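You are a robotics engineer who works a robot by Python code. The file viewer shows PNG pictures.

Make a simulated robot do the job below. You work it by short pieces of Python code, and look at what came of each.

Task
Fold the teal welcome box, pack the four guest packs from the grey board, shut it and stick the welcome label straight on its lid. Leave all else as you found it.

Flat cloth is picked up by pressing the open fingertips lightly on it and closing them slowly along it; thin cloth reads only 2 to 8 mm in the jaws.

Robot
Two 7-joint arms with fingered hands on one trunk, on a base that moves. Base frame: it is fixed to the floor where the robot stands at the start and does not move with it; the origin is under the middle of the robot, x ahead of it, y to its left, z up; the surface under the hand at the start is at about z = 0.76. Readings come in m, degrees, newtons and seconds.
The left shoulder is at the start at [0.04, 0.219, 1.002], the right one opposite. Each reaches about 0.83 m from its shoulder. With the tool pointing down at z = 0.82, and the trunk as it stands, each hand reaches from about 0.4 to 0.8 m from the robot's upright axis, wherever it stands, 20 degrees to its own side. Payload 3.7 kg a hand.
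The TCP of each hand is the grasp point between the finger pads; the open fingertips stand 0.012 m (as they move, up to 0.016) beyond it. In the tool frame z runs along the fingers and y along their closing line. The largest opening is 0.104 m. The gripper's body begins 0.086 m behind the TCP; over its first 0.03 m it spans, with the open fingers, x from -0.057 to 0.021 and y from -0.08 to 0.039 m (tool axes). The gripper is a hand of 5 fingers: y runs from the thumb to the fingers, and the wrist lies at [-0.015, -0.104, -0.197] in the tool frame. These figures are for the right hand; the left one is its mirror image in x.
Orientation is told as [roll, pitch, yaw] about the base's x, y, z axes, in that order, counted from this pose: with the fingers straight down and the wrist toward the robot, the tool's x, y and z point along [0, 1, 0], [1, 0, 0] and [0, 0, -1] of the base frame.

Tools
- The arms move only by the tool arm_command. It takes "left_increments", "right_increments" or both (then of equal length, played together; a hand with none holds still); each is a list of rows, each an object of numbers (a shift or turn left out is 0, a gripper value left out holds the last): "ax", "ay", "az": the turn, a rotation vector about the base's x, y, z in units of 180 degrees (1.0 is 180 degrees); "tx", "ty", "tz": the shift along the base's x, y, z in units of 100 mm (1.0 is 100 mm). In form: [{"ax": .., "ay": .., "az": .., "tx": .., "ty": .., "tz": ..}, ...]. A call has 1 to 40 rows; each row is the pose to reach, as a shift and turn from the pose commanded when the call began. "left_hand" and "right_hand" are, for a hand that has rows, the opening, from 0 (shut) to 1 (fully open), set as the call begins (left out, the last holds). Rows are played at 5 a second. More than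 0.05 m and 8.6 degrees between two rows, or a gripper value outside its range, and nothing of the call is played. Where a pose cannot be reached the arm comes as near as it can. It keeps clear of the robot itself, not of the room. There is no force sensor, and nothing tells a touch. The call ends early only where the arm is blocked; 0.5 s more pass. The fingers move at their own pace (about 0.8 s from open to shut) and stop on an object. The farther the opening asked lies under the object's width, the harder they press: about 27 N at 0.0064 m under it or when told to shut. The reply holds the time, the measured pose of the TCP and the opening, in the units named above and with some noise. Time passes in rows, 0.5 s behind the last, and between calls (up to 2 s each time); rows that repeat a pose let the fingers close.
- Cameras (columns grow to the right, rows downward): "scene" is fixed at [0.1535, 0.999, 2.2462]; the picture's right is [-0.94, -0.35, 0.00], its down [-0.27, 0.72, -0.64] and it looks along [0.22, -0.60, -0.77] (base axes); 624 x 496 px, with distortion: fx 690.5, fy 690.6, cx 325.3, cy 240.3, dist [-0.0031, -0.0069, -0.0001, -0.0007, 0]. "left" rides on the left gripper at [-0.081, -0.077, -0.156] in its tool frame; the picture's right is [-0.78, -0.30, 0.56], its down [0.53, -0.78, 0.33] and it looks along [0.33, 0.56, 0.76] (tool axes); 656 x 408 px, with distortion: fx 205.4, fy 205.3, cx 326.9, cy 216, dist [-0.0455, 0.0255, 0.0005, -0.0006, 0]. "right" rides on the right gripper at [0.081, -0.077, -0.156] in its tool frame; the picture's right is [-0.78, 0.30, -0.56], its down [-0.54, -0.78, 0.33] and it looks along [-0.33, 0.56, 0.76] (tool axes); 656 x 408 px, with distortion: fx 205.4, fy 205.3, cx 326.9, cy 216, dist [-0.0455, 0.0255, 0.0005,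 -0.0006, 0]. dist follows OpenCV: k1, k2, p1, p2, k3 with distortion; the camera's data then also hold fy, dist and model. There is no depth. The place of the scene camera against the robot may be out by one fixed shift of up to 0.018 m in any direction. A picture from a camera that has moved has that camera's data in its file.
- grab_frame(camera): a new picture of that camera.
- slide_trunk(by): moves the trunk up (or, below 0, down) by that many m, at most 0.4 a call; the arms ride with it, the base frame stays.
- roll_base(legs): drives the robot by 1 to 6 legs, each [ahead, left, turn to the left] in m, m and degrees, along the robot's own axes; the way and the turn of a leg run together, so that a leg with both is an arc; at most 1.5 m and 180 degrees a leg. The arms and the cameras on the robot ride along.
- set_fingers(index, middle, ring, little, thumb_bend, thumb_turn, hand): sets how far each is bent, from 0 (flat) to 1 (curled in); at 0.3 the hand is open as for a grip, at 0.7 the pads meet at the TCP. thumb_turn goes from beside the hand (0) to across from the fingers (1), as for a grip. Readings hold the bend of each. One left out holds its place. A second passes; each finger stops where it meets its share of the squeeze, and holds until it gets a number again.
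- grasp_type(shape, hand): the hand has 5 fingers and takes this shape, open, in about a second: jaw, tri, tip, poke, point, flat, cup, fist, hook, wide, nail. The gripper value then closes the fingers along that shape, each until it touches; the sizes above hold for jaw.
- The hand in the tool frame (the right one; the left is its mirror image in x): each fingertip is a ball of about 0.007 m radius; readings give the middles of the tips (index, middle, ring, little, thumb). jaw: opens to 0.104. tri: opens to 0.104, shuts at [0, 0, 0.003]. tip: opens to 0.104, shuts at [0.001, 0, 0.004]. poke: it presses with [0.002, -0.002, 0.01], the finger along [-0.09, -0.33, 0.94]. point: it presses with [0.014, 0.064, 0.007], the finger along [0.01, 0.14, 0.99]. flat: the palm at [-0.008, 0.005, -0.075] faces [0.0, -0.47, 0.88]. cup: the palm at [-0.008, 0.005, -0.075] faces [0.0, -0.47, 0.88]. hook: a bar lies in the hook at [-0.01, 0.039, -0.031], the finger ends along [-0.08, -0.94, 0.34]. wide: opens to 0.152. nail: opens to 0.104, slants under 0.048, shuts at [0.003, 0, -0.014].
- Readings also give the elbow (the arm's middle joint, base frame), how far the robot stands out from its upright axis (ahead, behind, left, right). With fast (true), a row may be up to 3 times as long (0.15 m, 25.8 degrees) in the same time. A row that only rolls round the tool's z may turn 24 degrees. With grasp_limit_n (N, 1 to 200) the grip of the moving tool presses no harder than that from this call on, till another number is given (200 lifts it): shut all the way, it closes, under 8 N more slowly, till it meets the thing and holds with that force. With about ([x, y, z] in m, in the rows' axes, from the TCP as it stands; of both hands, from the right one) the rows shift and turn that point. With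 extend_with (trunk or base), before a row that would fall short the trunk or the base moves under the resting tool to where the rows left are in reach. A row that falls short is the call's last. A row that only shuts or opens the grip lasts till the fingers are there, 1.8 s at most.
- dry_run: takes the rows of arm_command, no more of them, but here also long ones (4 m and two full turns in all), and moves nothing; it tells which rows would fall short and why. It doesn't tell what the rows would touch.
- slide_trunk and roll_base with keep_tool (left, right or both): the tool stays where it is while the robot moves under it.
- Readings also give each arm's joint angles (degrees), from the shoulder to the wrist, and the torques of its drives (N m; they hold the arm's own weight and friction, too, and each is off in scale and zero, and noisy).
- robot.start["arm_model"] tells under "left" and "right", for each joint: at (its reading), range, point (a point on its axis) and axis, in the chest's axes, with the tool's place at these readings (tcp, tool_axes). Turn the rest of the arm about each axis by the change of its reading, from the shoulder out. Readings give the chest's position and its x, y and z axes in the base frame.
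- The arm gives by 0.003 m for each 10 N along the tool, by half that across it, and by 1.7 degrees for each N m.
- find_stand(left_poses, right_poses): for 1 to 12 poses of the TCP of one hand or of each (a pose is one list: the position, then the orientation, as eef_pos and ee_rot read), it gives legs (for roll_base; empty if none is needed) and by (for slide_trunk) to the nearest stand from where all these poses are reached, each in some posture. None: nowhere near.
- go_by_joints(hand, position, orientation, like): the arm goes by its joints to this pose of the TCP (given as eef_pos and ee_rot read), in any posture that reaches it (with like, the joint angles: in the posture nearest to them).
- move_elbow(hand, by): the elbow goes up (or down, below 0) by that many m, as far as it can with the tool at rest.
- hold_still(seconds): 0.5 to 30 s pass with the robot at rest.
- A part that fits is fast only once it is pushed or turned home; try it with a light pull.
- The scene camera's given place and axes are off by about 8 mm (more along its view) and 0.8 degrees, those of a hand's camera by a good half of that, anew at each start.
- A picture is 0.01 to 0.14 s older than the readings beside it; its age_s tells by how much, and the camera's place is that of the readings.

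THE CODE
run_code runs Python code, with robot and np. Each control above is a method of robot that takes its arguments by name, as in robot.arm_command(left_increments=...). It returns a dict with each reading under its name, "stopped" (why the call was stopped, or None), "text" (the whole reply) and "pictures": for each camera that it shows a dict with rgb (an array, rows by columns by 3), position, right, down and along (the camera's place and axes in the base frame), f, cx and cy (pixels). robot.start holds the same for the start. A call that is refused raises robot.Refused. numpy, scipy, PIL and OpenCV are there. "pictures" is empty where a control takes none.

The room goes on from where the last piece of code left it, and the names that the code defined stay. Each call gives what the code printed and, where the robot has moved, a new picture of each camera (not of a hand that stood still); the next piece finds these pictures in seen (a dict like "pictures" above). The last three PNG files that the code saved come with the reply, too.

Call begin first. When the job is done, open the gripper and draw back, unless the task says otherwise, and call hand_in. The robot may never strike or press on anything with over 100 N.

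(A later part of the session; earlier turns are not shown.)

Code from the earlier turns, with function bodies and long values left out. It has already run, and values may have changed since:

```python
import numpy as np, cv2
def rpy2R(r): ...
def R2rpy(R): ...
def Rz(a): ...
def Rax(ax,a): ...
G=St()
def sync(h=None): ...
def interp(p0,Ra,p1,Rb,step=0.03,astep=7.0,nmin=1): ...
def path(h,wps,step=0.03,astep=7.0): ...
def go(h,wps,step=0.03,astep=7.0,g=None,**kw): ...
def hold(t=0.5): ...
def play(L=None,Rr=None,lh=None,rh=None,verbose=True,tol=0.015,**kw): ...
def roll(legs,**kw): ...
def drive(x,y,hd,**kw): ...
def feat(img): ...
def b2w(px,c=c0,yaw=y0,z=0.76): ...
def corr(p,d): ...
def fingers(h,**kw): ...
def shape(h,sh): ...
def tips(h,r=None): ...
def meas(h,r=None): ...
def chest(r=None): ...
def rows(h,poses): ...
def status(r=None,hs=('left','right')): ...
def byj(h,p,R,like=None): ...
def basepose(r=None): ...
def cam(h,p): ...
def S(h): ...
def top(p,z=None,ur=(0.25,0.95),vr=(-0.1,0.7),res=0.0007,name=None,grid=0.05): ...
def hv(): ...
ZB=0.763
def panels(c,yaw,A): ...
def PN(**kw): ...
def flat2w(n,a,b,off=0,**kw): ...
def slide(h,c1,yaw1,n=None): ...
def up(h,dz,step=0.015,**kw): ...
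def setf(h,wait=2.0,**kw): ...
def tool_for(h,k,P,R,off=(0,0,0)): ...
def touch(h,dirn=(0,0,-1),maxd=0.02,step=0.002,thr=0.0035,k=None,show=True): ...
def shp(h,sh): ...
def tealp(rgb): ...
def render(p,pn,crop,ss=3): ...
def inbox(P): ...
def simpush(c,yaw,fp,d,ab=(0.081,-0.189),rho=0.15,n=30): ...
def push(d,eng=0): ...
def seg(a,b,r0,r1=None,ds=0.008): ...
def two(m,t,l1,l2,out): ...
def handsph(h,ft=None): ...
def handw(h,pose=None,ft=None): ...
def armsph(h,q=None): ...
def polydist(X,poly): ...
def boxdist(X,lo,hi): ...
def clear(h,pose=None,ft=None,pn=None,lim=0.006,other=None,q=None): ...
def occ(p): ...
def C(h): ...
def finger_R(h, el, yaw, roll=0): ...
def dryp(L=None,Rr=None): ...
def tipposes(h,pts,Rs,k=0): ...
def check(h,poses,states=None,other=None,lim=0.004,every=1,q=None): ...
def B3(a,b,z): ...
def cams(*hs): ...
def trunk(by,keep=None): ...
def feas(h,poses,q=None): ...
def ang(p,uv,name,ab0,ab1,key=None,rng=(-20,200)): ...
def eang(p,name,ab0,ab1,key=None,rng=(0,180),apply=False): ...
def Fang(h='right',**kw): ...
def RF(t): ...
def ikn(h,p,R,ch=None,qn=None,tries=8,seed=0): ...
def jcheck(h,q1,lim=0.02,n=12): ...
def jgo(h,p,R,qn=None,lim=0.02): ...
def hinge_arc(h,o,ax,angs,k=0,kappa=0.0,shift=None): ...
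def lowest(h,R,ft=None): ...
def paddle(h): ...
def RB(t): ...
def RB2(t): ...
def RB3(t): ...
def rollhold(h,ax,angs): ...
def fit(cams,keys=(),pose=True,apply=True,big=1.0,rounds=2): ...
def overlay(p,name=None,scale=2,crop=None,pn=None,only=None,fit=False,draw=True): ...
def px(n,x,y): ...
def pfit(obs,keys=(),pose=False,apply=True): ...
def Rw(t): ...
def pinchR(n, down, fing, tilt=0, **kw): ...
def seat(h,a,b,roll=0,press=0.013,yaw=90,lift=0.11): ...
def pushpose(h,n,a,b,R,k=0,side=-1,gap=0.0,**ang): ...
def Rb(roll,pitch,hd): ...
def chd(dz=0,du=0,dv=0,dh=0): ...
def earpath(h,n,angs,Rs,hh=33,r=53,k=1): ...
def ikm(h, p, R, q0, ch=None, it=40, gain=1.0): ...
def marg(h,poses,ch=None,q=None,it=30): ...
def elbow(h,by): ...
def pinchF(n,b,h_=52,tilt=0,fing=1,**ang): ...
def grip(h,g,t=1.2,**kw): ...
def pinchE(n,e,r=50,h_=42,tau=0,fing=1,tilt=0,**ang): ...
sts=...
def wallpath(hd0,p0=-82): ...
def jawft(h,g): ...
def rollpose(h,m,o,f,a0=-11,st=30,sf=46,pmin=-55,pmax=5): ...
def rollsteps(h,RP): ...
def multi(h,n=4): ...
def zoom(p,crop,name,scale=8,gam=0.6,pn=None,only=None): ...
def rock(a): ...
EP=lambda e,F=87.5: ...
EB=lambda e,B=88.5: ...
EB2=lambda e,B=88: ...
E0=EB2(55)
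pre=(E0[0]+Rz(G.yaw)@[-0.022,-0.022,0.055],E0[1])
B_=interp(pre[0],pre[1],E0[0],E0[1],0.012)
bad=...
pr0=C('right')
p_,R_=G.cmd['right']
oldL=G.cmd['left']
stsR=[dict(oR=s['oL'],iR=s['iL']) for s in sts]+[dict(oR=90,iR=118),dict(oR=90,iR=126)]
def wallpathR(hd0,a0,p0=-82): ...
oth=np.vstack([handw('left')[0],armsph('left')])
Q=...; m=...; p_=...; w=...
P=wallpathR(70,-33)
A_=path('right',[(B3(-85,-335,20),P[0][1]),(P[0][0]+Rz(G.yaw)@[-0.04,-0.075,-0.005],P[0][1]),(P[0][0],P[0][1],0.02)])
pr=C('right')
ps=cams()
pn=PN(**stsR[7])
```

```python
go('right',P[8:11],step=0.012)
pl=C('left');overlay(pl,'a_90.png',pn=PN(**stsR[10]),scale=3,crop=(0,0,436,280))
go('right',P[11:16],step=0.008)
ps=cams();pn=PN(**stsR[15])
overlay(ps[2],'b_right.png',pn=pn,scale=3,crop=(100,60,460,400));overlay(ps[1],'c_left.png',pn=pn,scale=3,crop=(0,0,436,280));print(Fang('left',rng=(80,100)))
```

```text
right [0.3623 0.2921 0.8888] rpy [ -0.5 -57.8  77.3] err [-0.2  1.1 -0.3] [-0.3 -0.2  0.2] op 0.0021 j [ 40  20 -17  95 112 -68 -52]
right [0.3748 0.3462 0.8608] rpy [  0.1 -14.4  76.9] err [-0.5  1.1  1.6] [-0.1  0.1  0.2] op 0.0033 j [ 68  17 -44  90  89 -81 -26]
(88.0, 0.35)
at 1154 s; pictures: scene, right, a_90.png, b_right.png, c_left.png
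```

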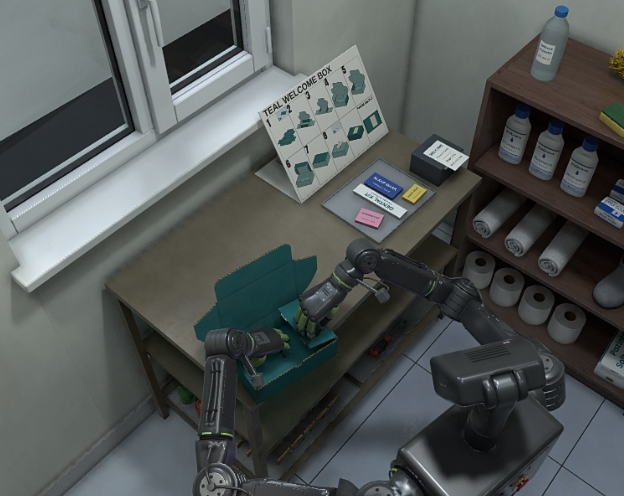

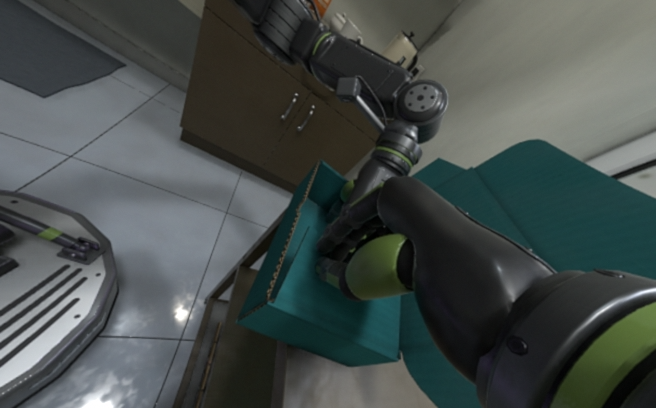

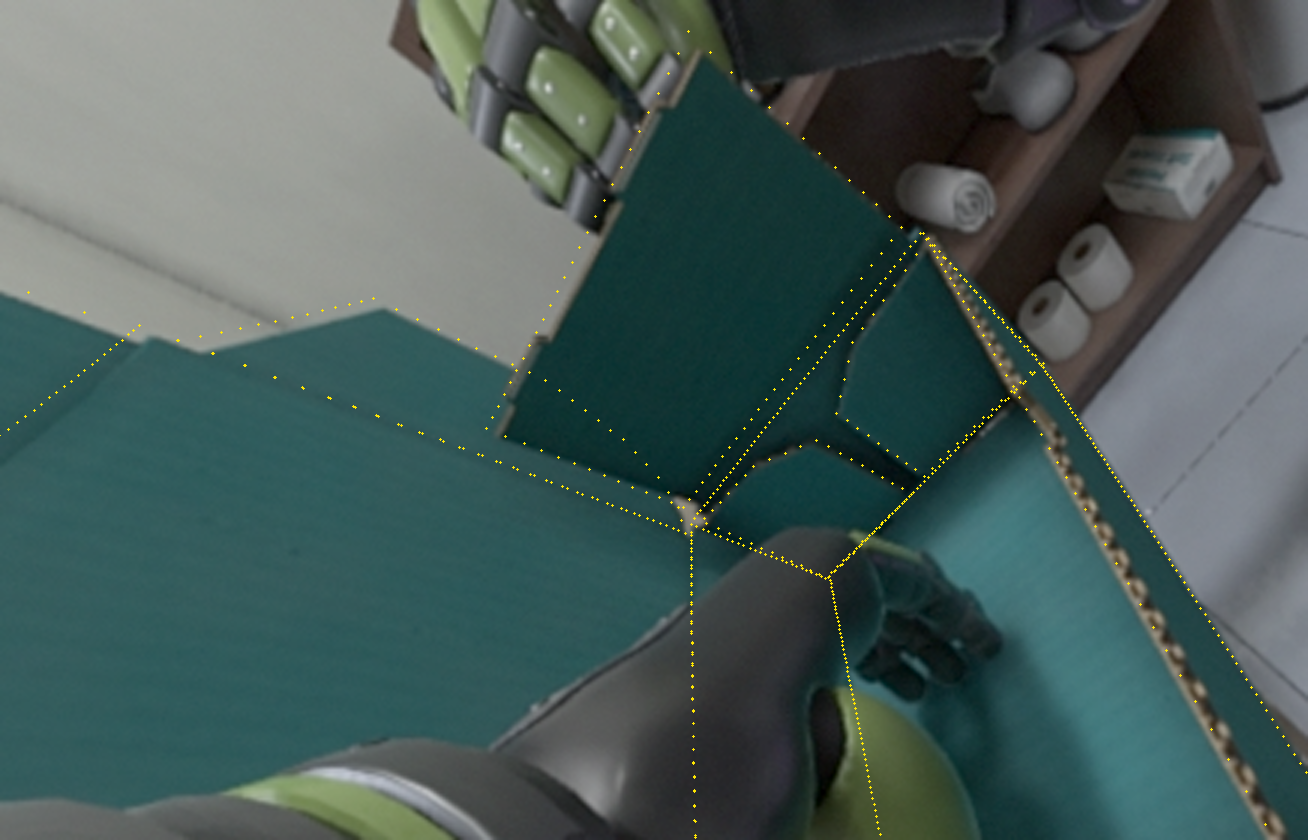

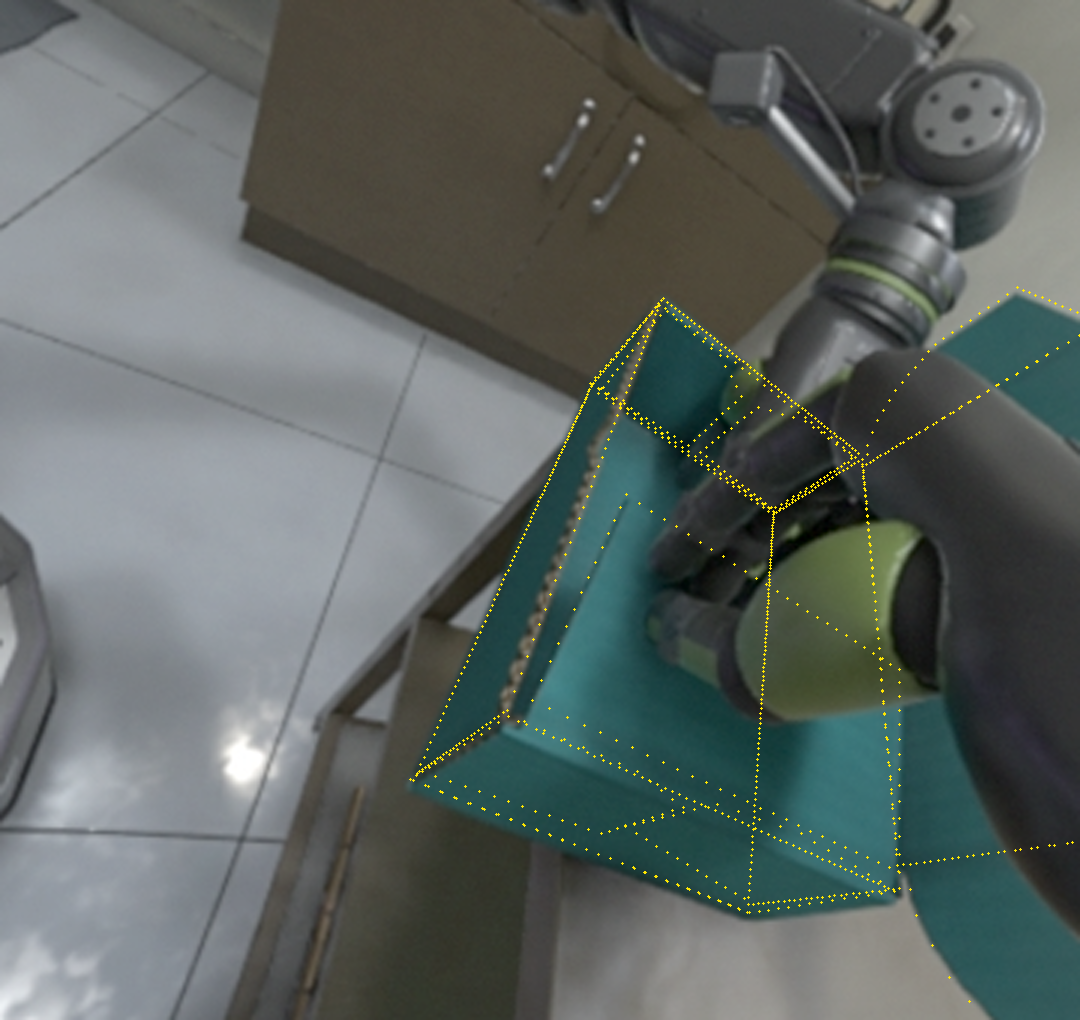

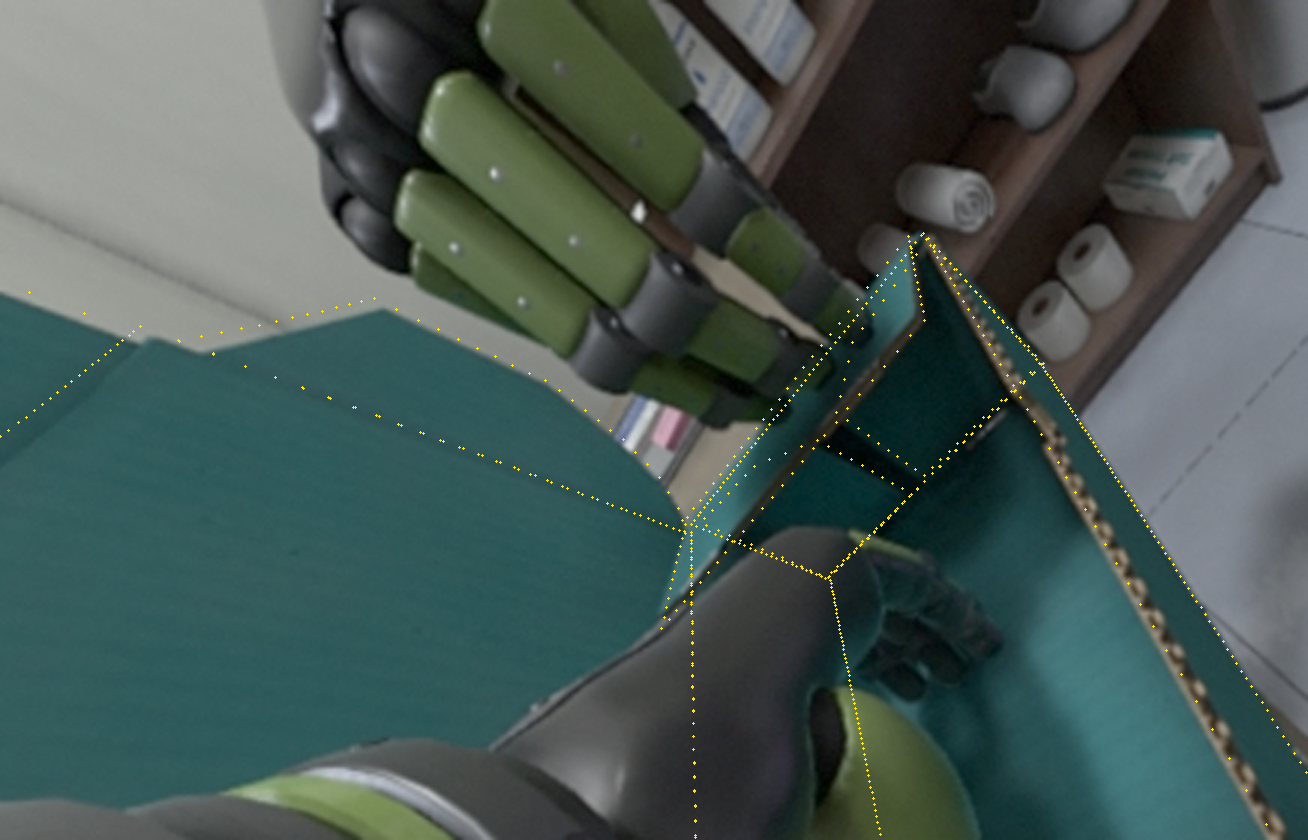

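```python
mid=interp(P[18][0],P[18][1],P[19][0],P[19][1],nmin=2)[0]
go('right',P[16:19]+[mid],step=0.006);hold(4)
pl=C('left');overlay(pl,'a_122.png',pn=PN(oR=90,iR=122),scale=3,crop=(0,0,436,280))
a0=inbox(P[17][0])[0,0]
go('right',[P[18],P[17],(P[16][0]+Rz(G.yaw)@[0,-0.006,0.002],P[17][1]),(B3(a0,-90,112),P[17][1]),(B3(a0,-110,150),P[16][1])],step=0.006)
go('right',[(B3(-25,-190,180),Rb(0,-30,90))])
go('right',[(B3(-15,-215,150),Rb(0,-55,90))],g=0.66);hold(1.5);G.gl['right']=0.66
ps=cams();G.A['oR']=66;G.A['iR']=84
overlay(ps[2],'b_right.png',scale=3,crop=(100,100,460,400));overlay(ps[1],'c_left.png',scale=3,crop=(0,0,436,280))
```

```text
right [0.3767 0.3487 0.8305] rpy [ 0.1  7.6 77. ] err [ 0.6 -0.   2.5] [-0.1  0.1  0.3] op 0.0016 j [ 78  10 -55  81  83 -92 -22]
right [0.3666 0.3031 0.9131] rpy [-0.3 -7.  76.9] err [ 1.  -0.8  0.1] [-0.1 -0.3  0.2] op 0.0029 j [ 77  18 -42  87  92 -92 -24]
right [0.3666 0.2211 0.9459] rpy [ -0.1 -30.1  76.8] err [ 0.9 -0.6  2.9] [ 0.1 -0.1  0. ] op 0.0029 j [ 66  29 -26  87 107 -86 -37]
right [0.371  0.194  0.9138] rpy [ -0.5 -55.2  76.8] err [ 1.4 -1.1  0.8] [ 0.1 -0.3 -0.3] op 0.0682 j [ 46  27 -11  85 119 -79 -54]
at 1169 s; pictures: scene, right, a_122.png, b_right.png, c_left.png
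```

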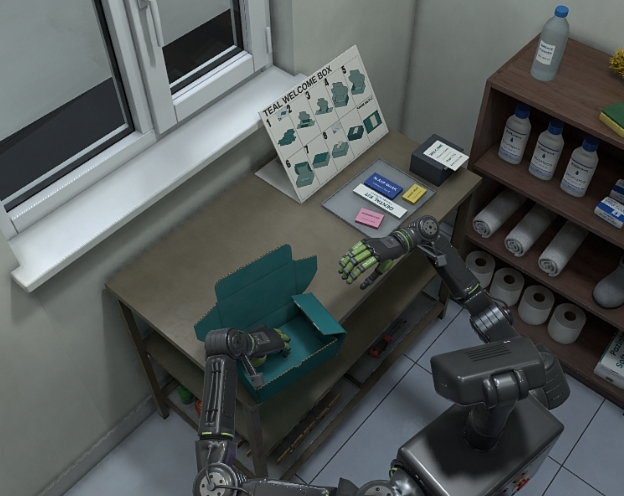

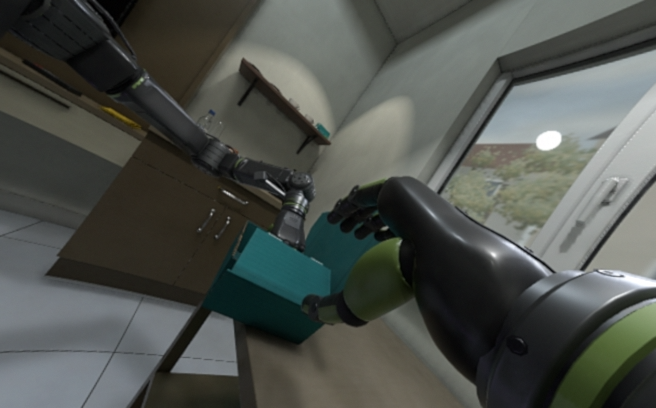

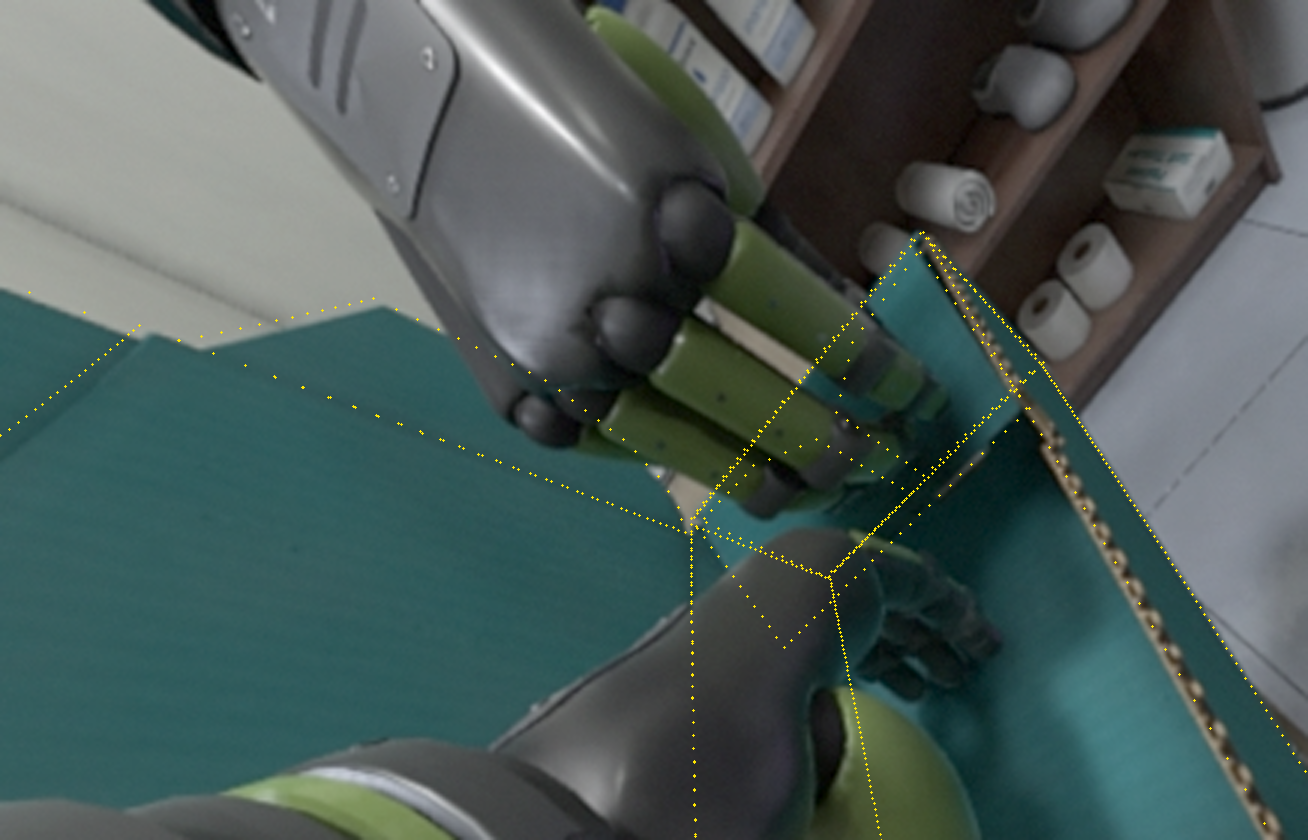

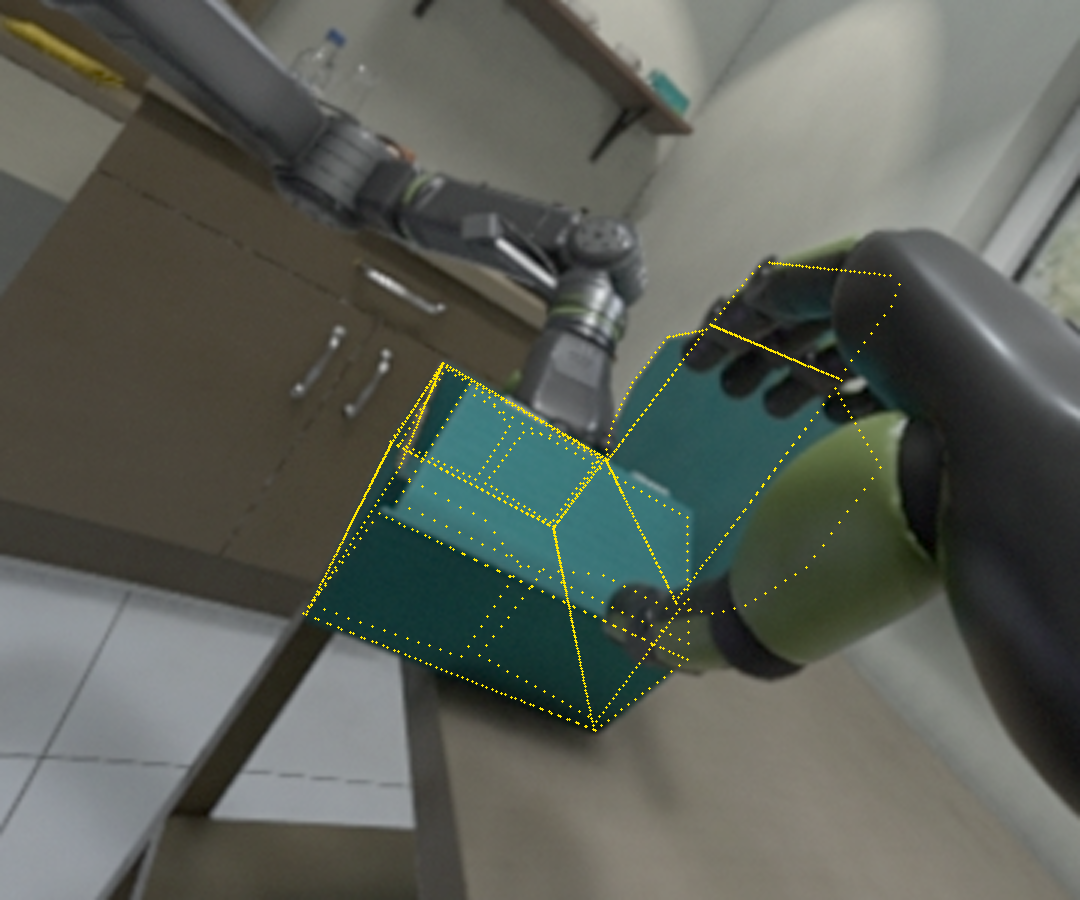

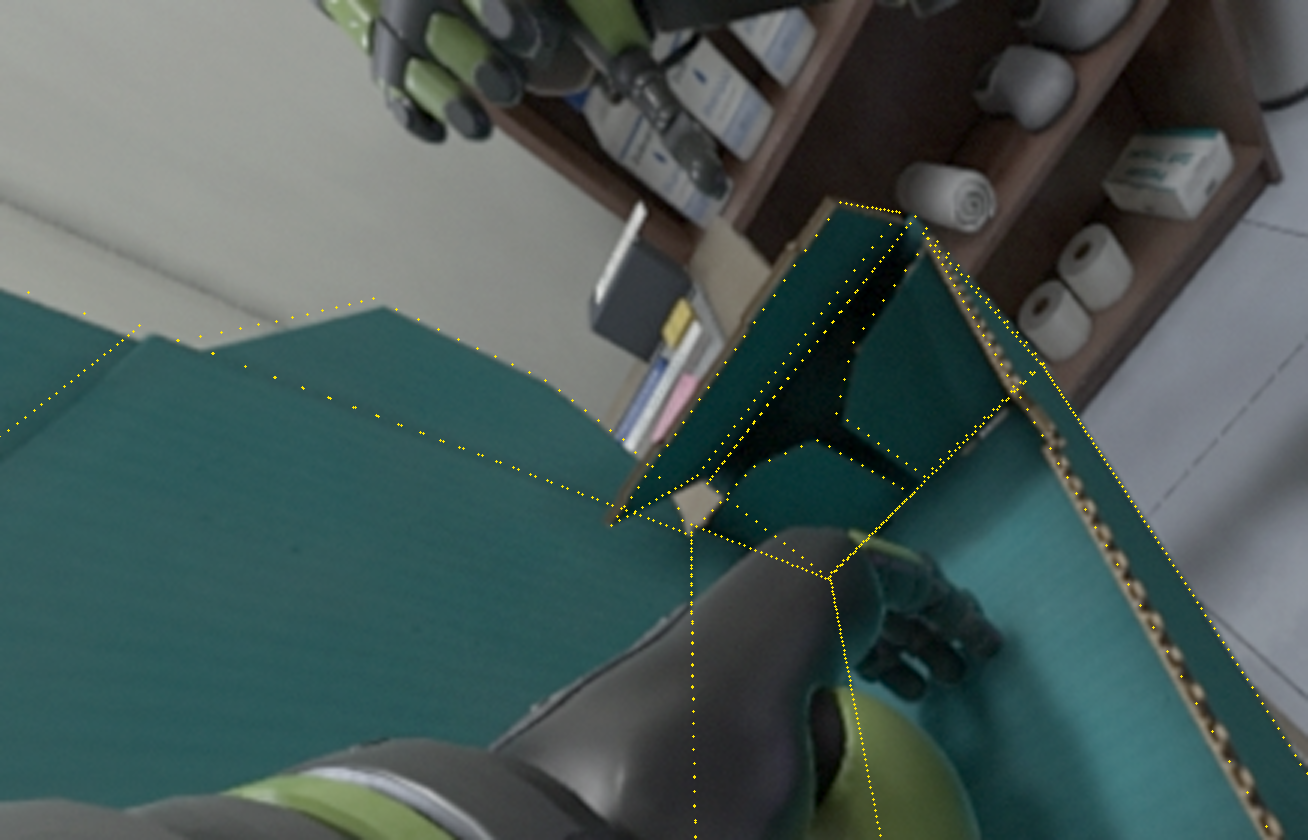

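```python
rs=[(66,84),(74,85),(82,87),(90,92),(90,104),(90,116),(90,128),(90,140),(90,151),(90,162),(90,170)]
RP=[rollpose('right','R',*s,pmax=0) for s in rs]
w,m,Q=marg('right',[r[0] for r in RP],it=8);print(w,m)
for s,r,q in zip(rs,RP,Q):
    c={k:v for k,v in clear('right',r[0],ft=jawft('right',r[1]),pn=PN(oR=s[0],iR=s[1]),other=oth,q=q,lim=0.006).items() if k[:2] not in('oR','iR','eF','eB')}
    if c:print(s,c)
p_,R_=RP[0][0];A_=path('right',[(p_-R_[:,2]*0.05+[0,0,0.008],R_),(p_-R_[:,2]*0.005,R_,0.012)])
for i,x in enumerate(A_):
    c=clear('right',x,lim=0.002)
    if c:print(i,c)
play(Rr=A_)
rollsteps('right',RP)
print(grip('right',0.0),inbox(tips('right'))[[0,1,2,4]])
pl=multi('left');zoom(pl,(206,60,356,200),'b_l.png',scale=7)
```

```text
0.0 40
right [0.3924 0.2707 0.8378] rpy [ -0.3 -55.   76.9] err [1.  1.1 1.7] [-0.  -0.2 -0.1] op 0.0683 j [ 41  19 -18  83 113 -73 -62]
right [0.3953 0.2734 0.8343] rpy [ -0.3 -55.   76.9] err [ 2.9 -0.2  1.1] [-0.  -0.2 -0.1] op 0.0687 j [ 41  19 -18  83 112 -72 -62]
right [0.3982 0.2867 0.8303] rpy [ -0.3 -55.   76.9] err [ 2.4 -1.4 -0.3] [-0.  -0.2 -0.1] op 0.0688 j [ 41  17 -19  83 111 -72 -62]
right [0.4005 0.3008 0.8266] rpy [  0.1 -53.1  76.5] err [ 1.6 -0.7  0.5] [ 0.   0.1 -0.1] op 0.0691 j [ 42  17 -21  83 109 -70 -61]
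right [0.4022 0.3114 0.8226] rpy [ -0.5 -42.4  77. ] err [1.1 0.7 0.5] [-0.2 -0.3 -0. ] op 0.0723 j [ 47  18 -27  85 102 -71 -53]
right [0.401  0.3092 0.818 ] rpy [  0.  -36.3  76.7] err [-0.3 -2.2  0.8] [ 0.1 -0.  -0. ] op 0.059 j [ 50  19 -30  85  98 -73 -49]
right [0.4011 0.3102 0.8127] rpy [ -0.2 -29.7  76.8] err [-0.1 -1.   0.4] [-0.2 -0.1 -0. ] op 0.0526 j [ 54  19 -33  85  95 -75 -46]
right [0.4017 0.3087 0.8087] rpy [ -0.2 -23.5  76.8] err [ 0.8 -1.2  1. ] [-0.  -0.2  0. ] op 0.0457 j [ 57  19 -36  85  92 -77 -42]
right [0.4007 0.3077 0.8048] rpy [ -0.2 -16.9  76.8] err [ 0.3 -0.1  1.4] [-0.1 -0.2  0. ] op 0.0401 j [ 60  19 -40  85  88 -80 -39]
right [0.3987 0.3027 0.8003] rpy [ -0.1 -10.9  76.7] err [-1.1 -2.4  0.2] [ 0.  -0.1 -0. ] op 0.0299 j [ 63  18 -42  84  86 -83 -37]
right [0.3977 0.2997 0.7977] rpy [-0.3 -4.3 76.6] err [-1.4 -2.3  0.4] [-0.3 -0.2 -0.1] op 0.0224 j [ 66  18 -46  82  84 -86 -34]
right [0.3988 0.2976 0.7963] rpy [-0.2 -0.3 76.4] err [ 0.4 -1.9  0.7] [ 0.2 -0.3 -0.3] op 0.0198 j [ 69  16 -49  81  83 -88 -33]
0.0184 [[ -17.2  -92.8   30.2]
 [  -0.4  -91.4   30. ]
 [  17.1  -92.5   34.3]
 [ -11.2 -122.9   31.2]]
at 1188 s; pictures: scene, right, b_l.png
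```

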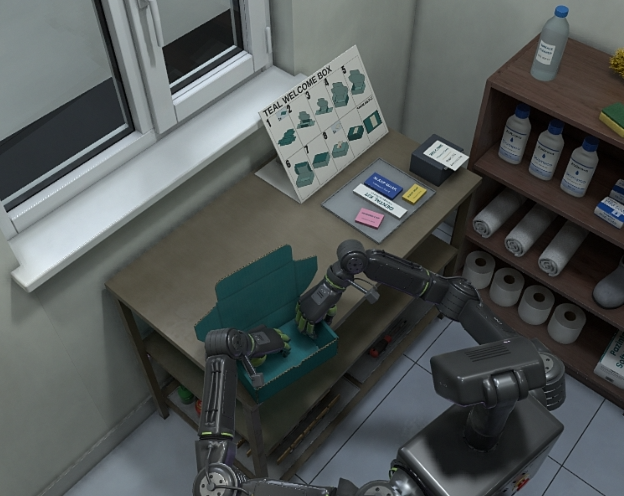

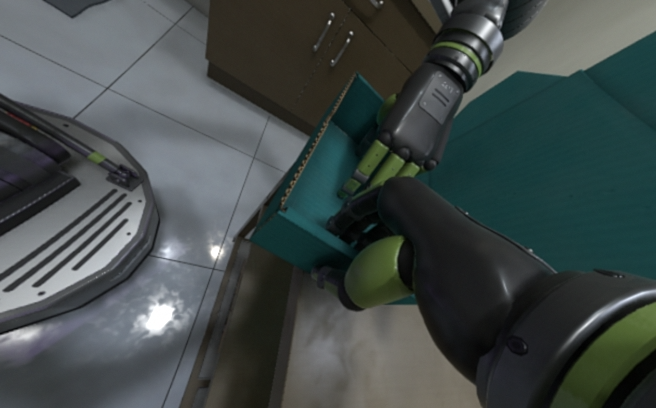

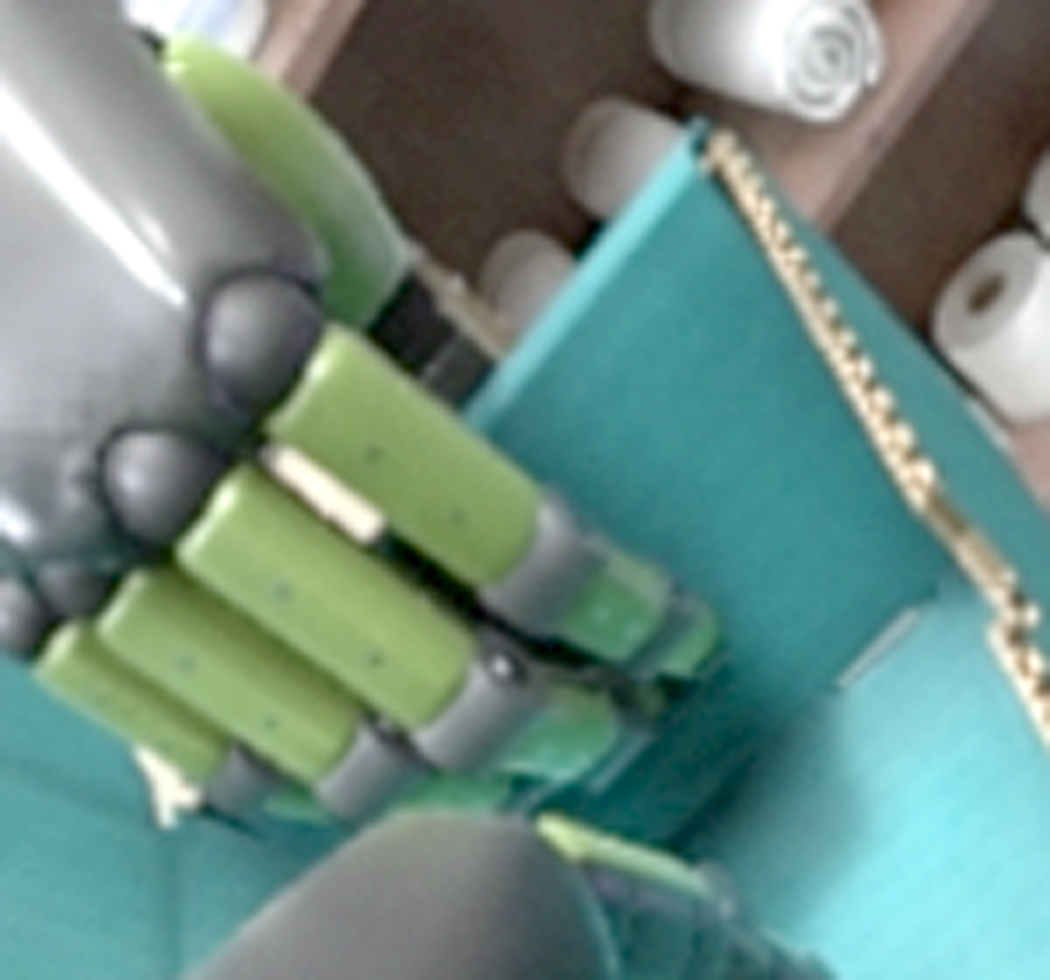

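```python
sync('right');p0,R0_=G.cmd['right'];piv=tips('right')[4];axb=Rz(G.yaw)[:,0]
def rock(a,out=0):
    Q=Rax(axb,a);return (piv+Q@(p0-piv)+Rz(G.yaw)@[0,-out,0],Q@R0_)
print(R2rpy(rock(8)[1]))
for a in(4,8,12,15):
    go('right',[rock(a,0.001)],astep=2,verbose=False);hold(0.5);T=inbox(tips('right'));print(a,G.last['right_opening'],T[[0,1,2,4]].tolist());status(hs=['right'])
    if T[0,1]-T[4,1]<19.5: break
pl=multi('left');zoom(pl,(206,60,356,200),'b_l.png',scale=7)
```

```text
[-0.2564633  -8.29988239 76.39672775]
4 0.0171 [[-16.4, -94.9, 31.6], [-0.8, -93.9, 30.8], [15.8, -95.3, 35.1], [-11.2, -123.4, 30.0]]
right [0.3984 0.2968 0.7959] rpy [-0.1 -3.7 77.1] err [-0.6 -0.9 -1.9] [-0.5  0.3  0.7] op 0.0171 j [ 67  18 -47  82  84 -86 -35]
8 0.0153 [[-15.8, -98.4, 31.7], [-1.0, -97.7, 33.1], [16.3, -98.8, 37.2], [-10.7, -122.7, 30.2]]
right [0.3979 0.2952 0.7962] rpy [ 0.2 -7.6 77. ] err [-1.  -2.2 -2.7] [-0.6  0.6  0.7] op 0.0153 j [ 64  19 -44  83  86 -85 -37]
12 0.015 [[-16.5, -103.3, 33.6], [2.2, -102.0, 33.8], [17.2, -102.2, 37.7], [-10.4, -124.1, 30.2]]
right [0.398  0.2932 0.7966] rpy [  0.  -11.5  76.9] err [-0.7 -3.8 -3.3] [-0.7  0.4  0.6] op 0.015 j [ 62  20 -42  84  87 -82 -38]
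15 0.0105 [[-15.7, -104.7, 33.8], [0.6, -103.3, 34.6], [15.4, -103.8, 39.4], [-11.9, -123.2, 30.2]]
right [0.3972 0.2935 0.7971] rpy [  0.2 -14.4  76.8] err [-1.5 -3.3 -3.6] [-0.8  0.6  0.5] op 0.0105 j [ 60  20 -41  84  89 -81 -40]
at 1195 s; pictures: scene, right, b_l.png
```

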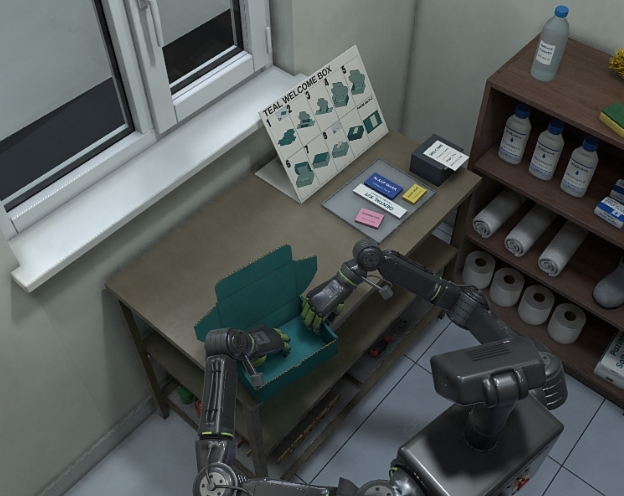

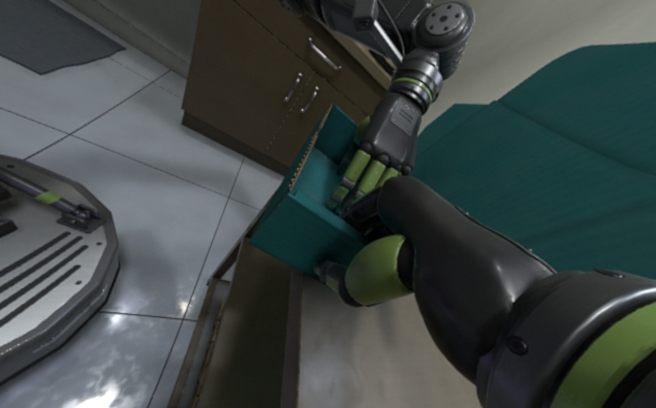

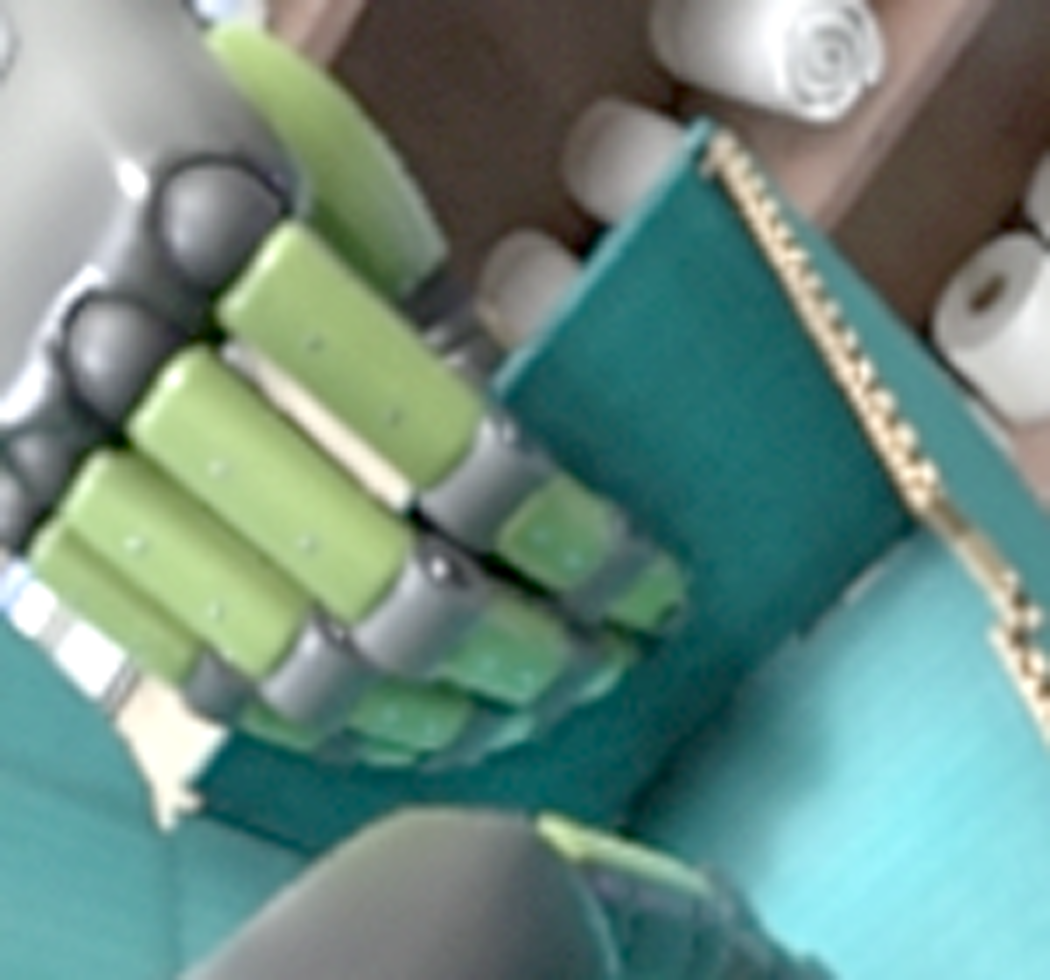

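```python
for a in(10,6,2):
    go('right',[rock(a,0.003)],astep=2,verbose=False);hold(0.5);print(a,G.last['right_opening'],inbox(tips('right'))[[0,1,2,4]].tolist())
hold(2);grip('right',0.16);grip('right',0.35);hold(0.5)
up('right',0.09,verbose=False)
G.A.update(oR=90,iR=180,eFR=90,eBR=90,oL=90,iL=180)
pl=multi('left');zoom(pl,(206,60,356,200),'a_l.png',scale=7)
up('left',0.022,step=0.008,verbose=False)
go('left',[(B3(-8,36,70),None,0.015),(B3(-20,50,130),None),(B3(-50,130,170),Rb(0,-8,-75))])
go('right',[(B3(-50,-130,150),Rb(0,-8,75))])
ps=cams();fit(ps,(),pose=True)
zoom(multi('right'),(200,80,420,300),'b_r.png',scale=5);zoom(multi('left'),(236,80,456,300),'c_l.png',scale=5)
```

```text
10 0.0095 [[-17.4, -104.3, 32.8], [0.6, -103.5, 33.7], [15.4, -103.6, 38.6], [-11.4, -122.9, 30.8]]
6 0.0096 [[-15.7, -104.8, 32.4], [0.6, -103.0, 32.8], [16.3, -103.8, 37.3], [-11.5, -122.5, 31.3]]
2 0.006 [[-15.3, -104.0, 32.0], [2.0, -104.0, 32.0], [16.7, -103.2, 37.5], [-10.7, -122.9, 32.4]]
left [0.4164 0.5398 0.9335] rpy [ -0.1  -8.2 -88.1] err [1.5 0.9 0.5] [-0.2  0.1  0.2] op 0.0735 j [ 86  56 -54  87 117 -89 -38]
right [0.3531 0.2861 0.9116] rpy [ 0.3 -7.8 62.1] err [-2.   0.2 -1.4] [-0.   0.4  0.4] op 0.0367 j [ 74  24 -40  99  85 -90  -6]
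fit [0.4338 0.4   ] -12.7 {}
at 1214 s; pictures: scene, right, left, a_l.png, b_r.png, c_l.png
```

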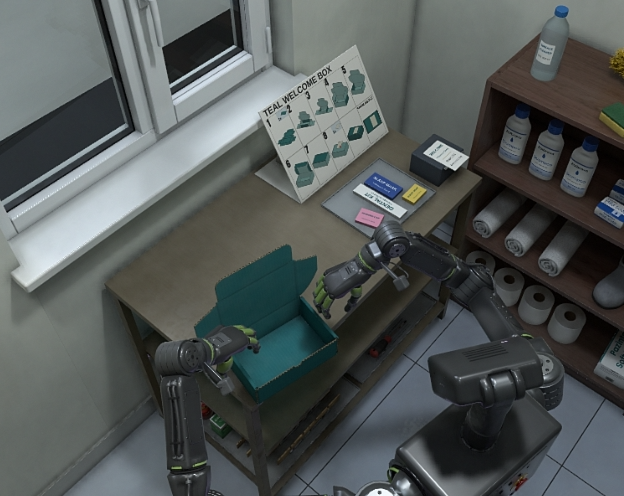

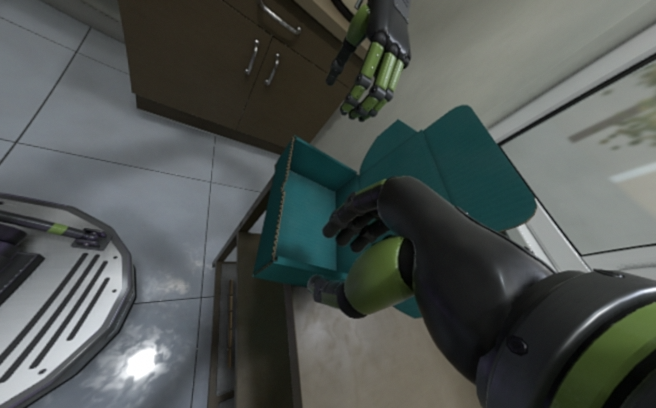

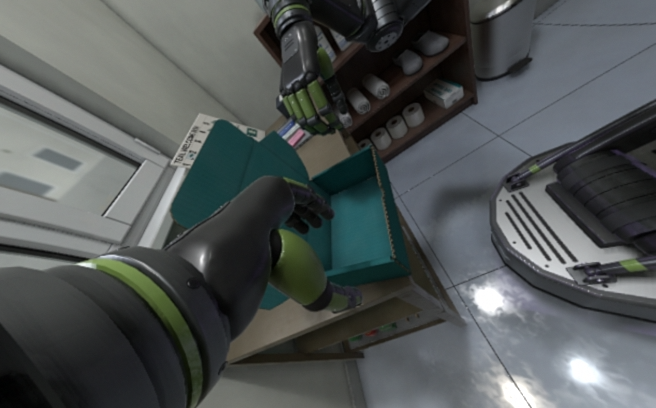

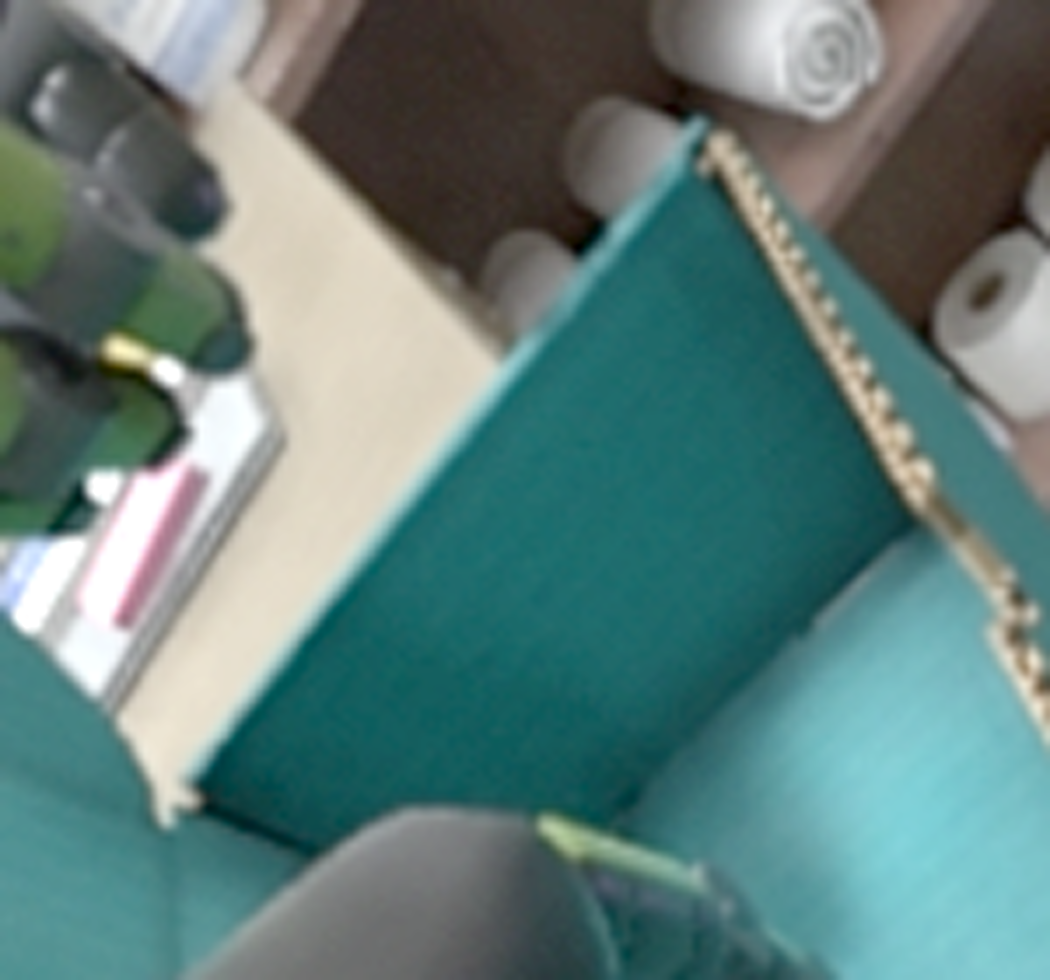

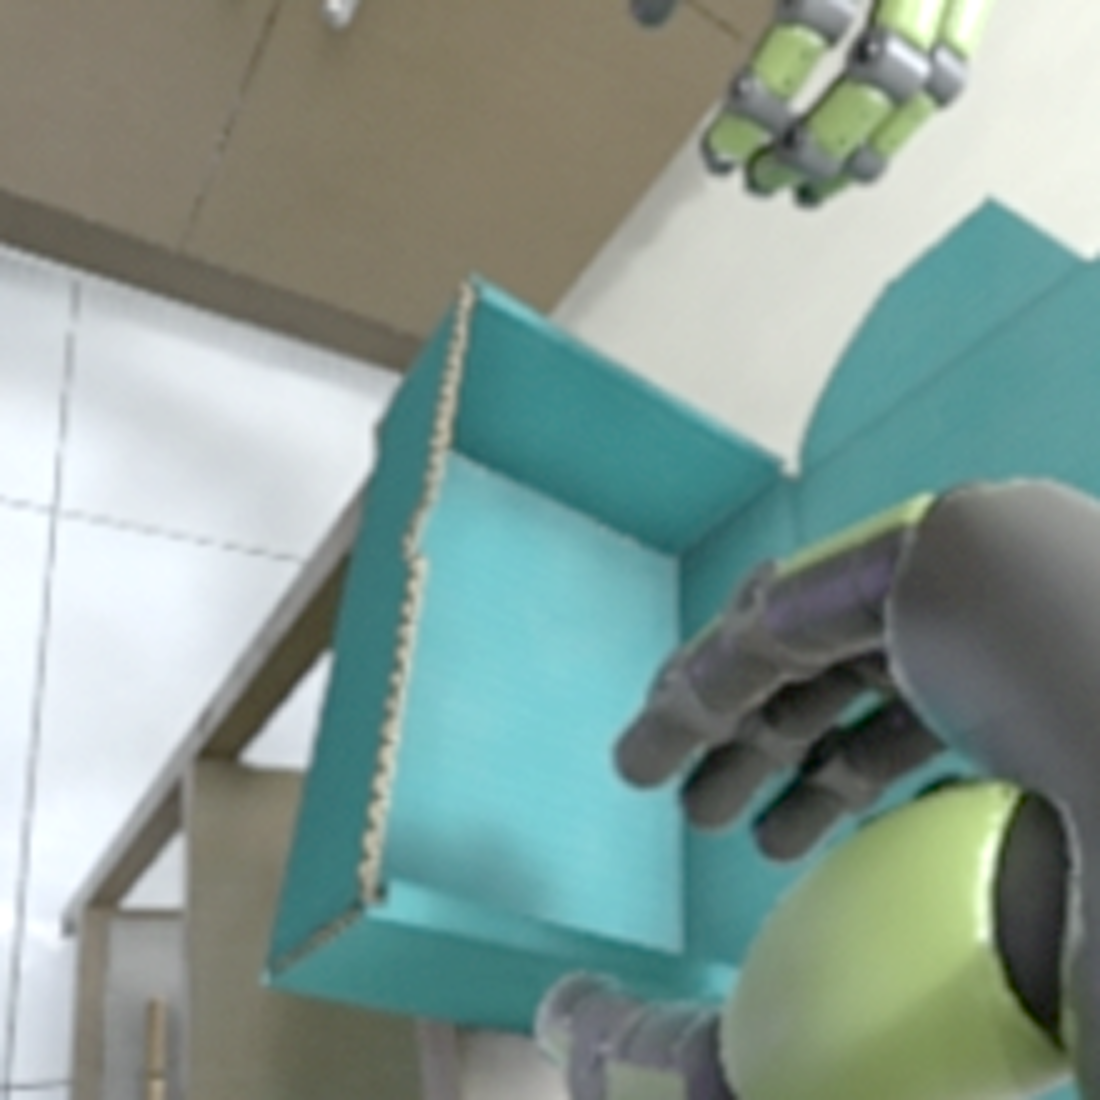

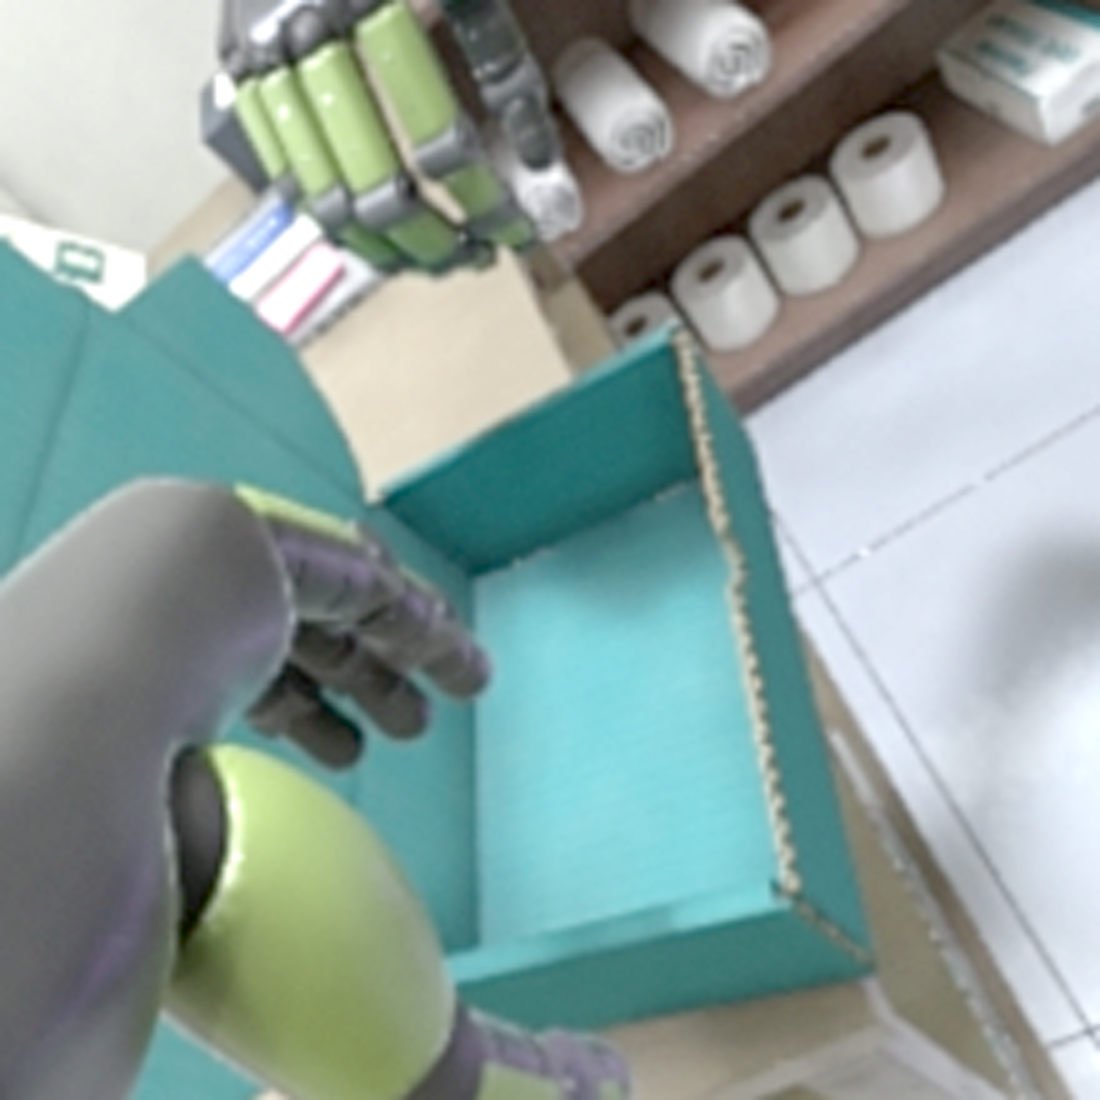

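```python
go('left',[(np.array([0.33,0.68,0.98]),rpy2R([0,-10,-45]))],verbose=False)
trunk(0.06,keep='right')
drive(-0.03,0.30,-5,keep_tool='right');print(basepose())
ps=cams();fit(ps,(),pose=True)
Rg=Rb(0,0,90);Pg=B3(-11,-111.5,46)
A_=path('right',[(Pg+[0,0,0.07],Rg),(Pg,Rg,0.012)])
for i,x in enumerate(A_):
    c=clear('right',x,lim=0.003)
    if c:print(i,c)
play(Rr=A_);print(grip('right',0.02),inbox(tips('right'))[[0,1,2,4]])
rel=(Rz(G.yaw).T@(Pg-np.r_[G.c,ZB]))
tgt=(np.r_[0.50,0.25,ZB]+rel+[0,0,0.002],rpy2R([0,0,90]))
P=path('right',[(Pg+[0,0,0.002],Rg),tgt],step=0.01,astep=2);print(feas('right',P),len(P))
```

```text
None [] [0.046, 0.4081, 1.0183] [-0.257, 0.214]
left [0.3318 0.6809 1.0364] rpy [ -0.1  -9.9 -44.8] err [0. 0. 0.] [0. 0. 0.] op 0.0735 j [ 92  92 -51 113 113 -81  -5]
right [0.3529 0.2859 0.9103] rpy [ 0.3 -7.8 62.1] err [0. 0. 0.] [0. 0. 0.] op 0.0367 j [ 66  26 -42 103  82 -85  -9]
None [] [0.0717, 0.2921, -24.9]
[-0.03096209  0.29917328 -5.2       ]
fit [0.4329 0.3997] -12.8 {}
right [0.3976 0.2919 0.8082] rpy [ 0.  -0.3 77.1] err [ 0.  -1.5 -0.8] [ 0.3 -0.1 -0.1] op 0.0367 j [ 60  20 -54 103  74 -81 -13]
0.004 [[ -16.2 -105.1   41.5]
 [   1.7 -106.2   41.9]
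 [  17.5 -107.8   45.3]
 [ -10.6 -126.5   42.1]]
0.0002737247187495609 19
at 1227 s; pictures: scene, right, left
```

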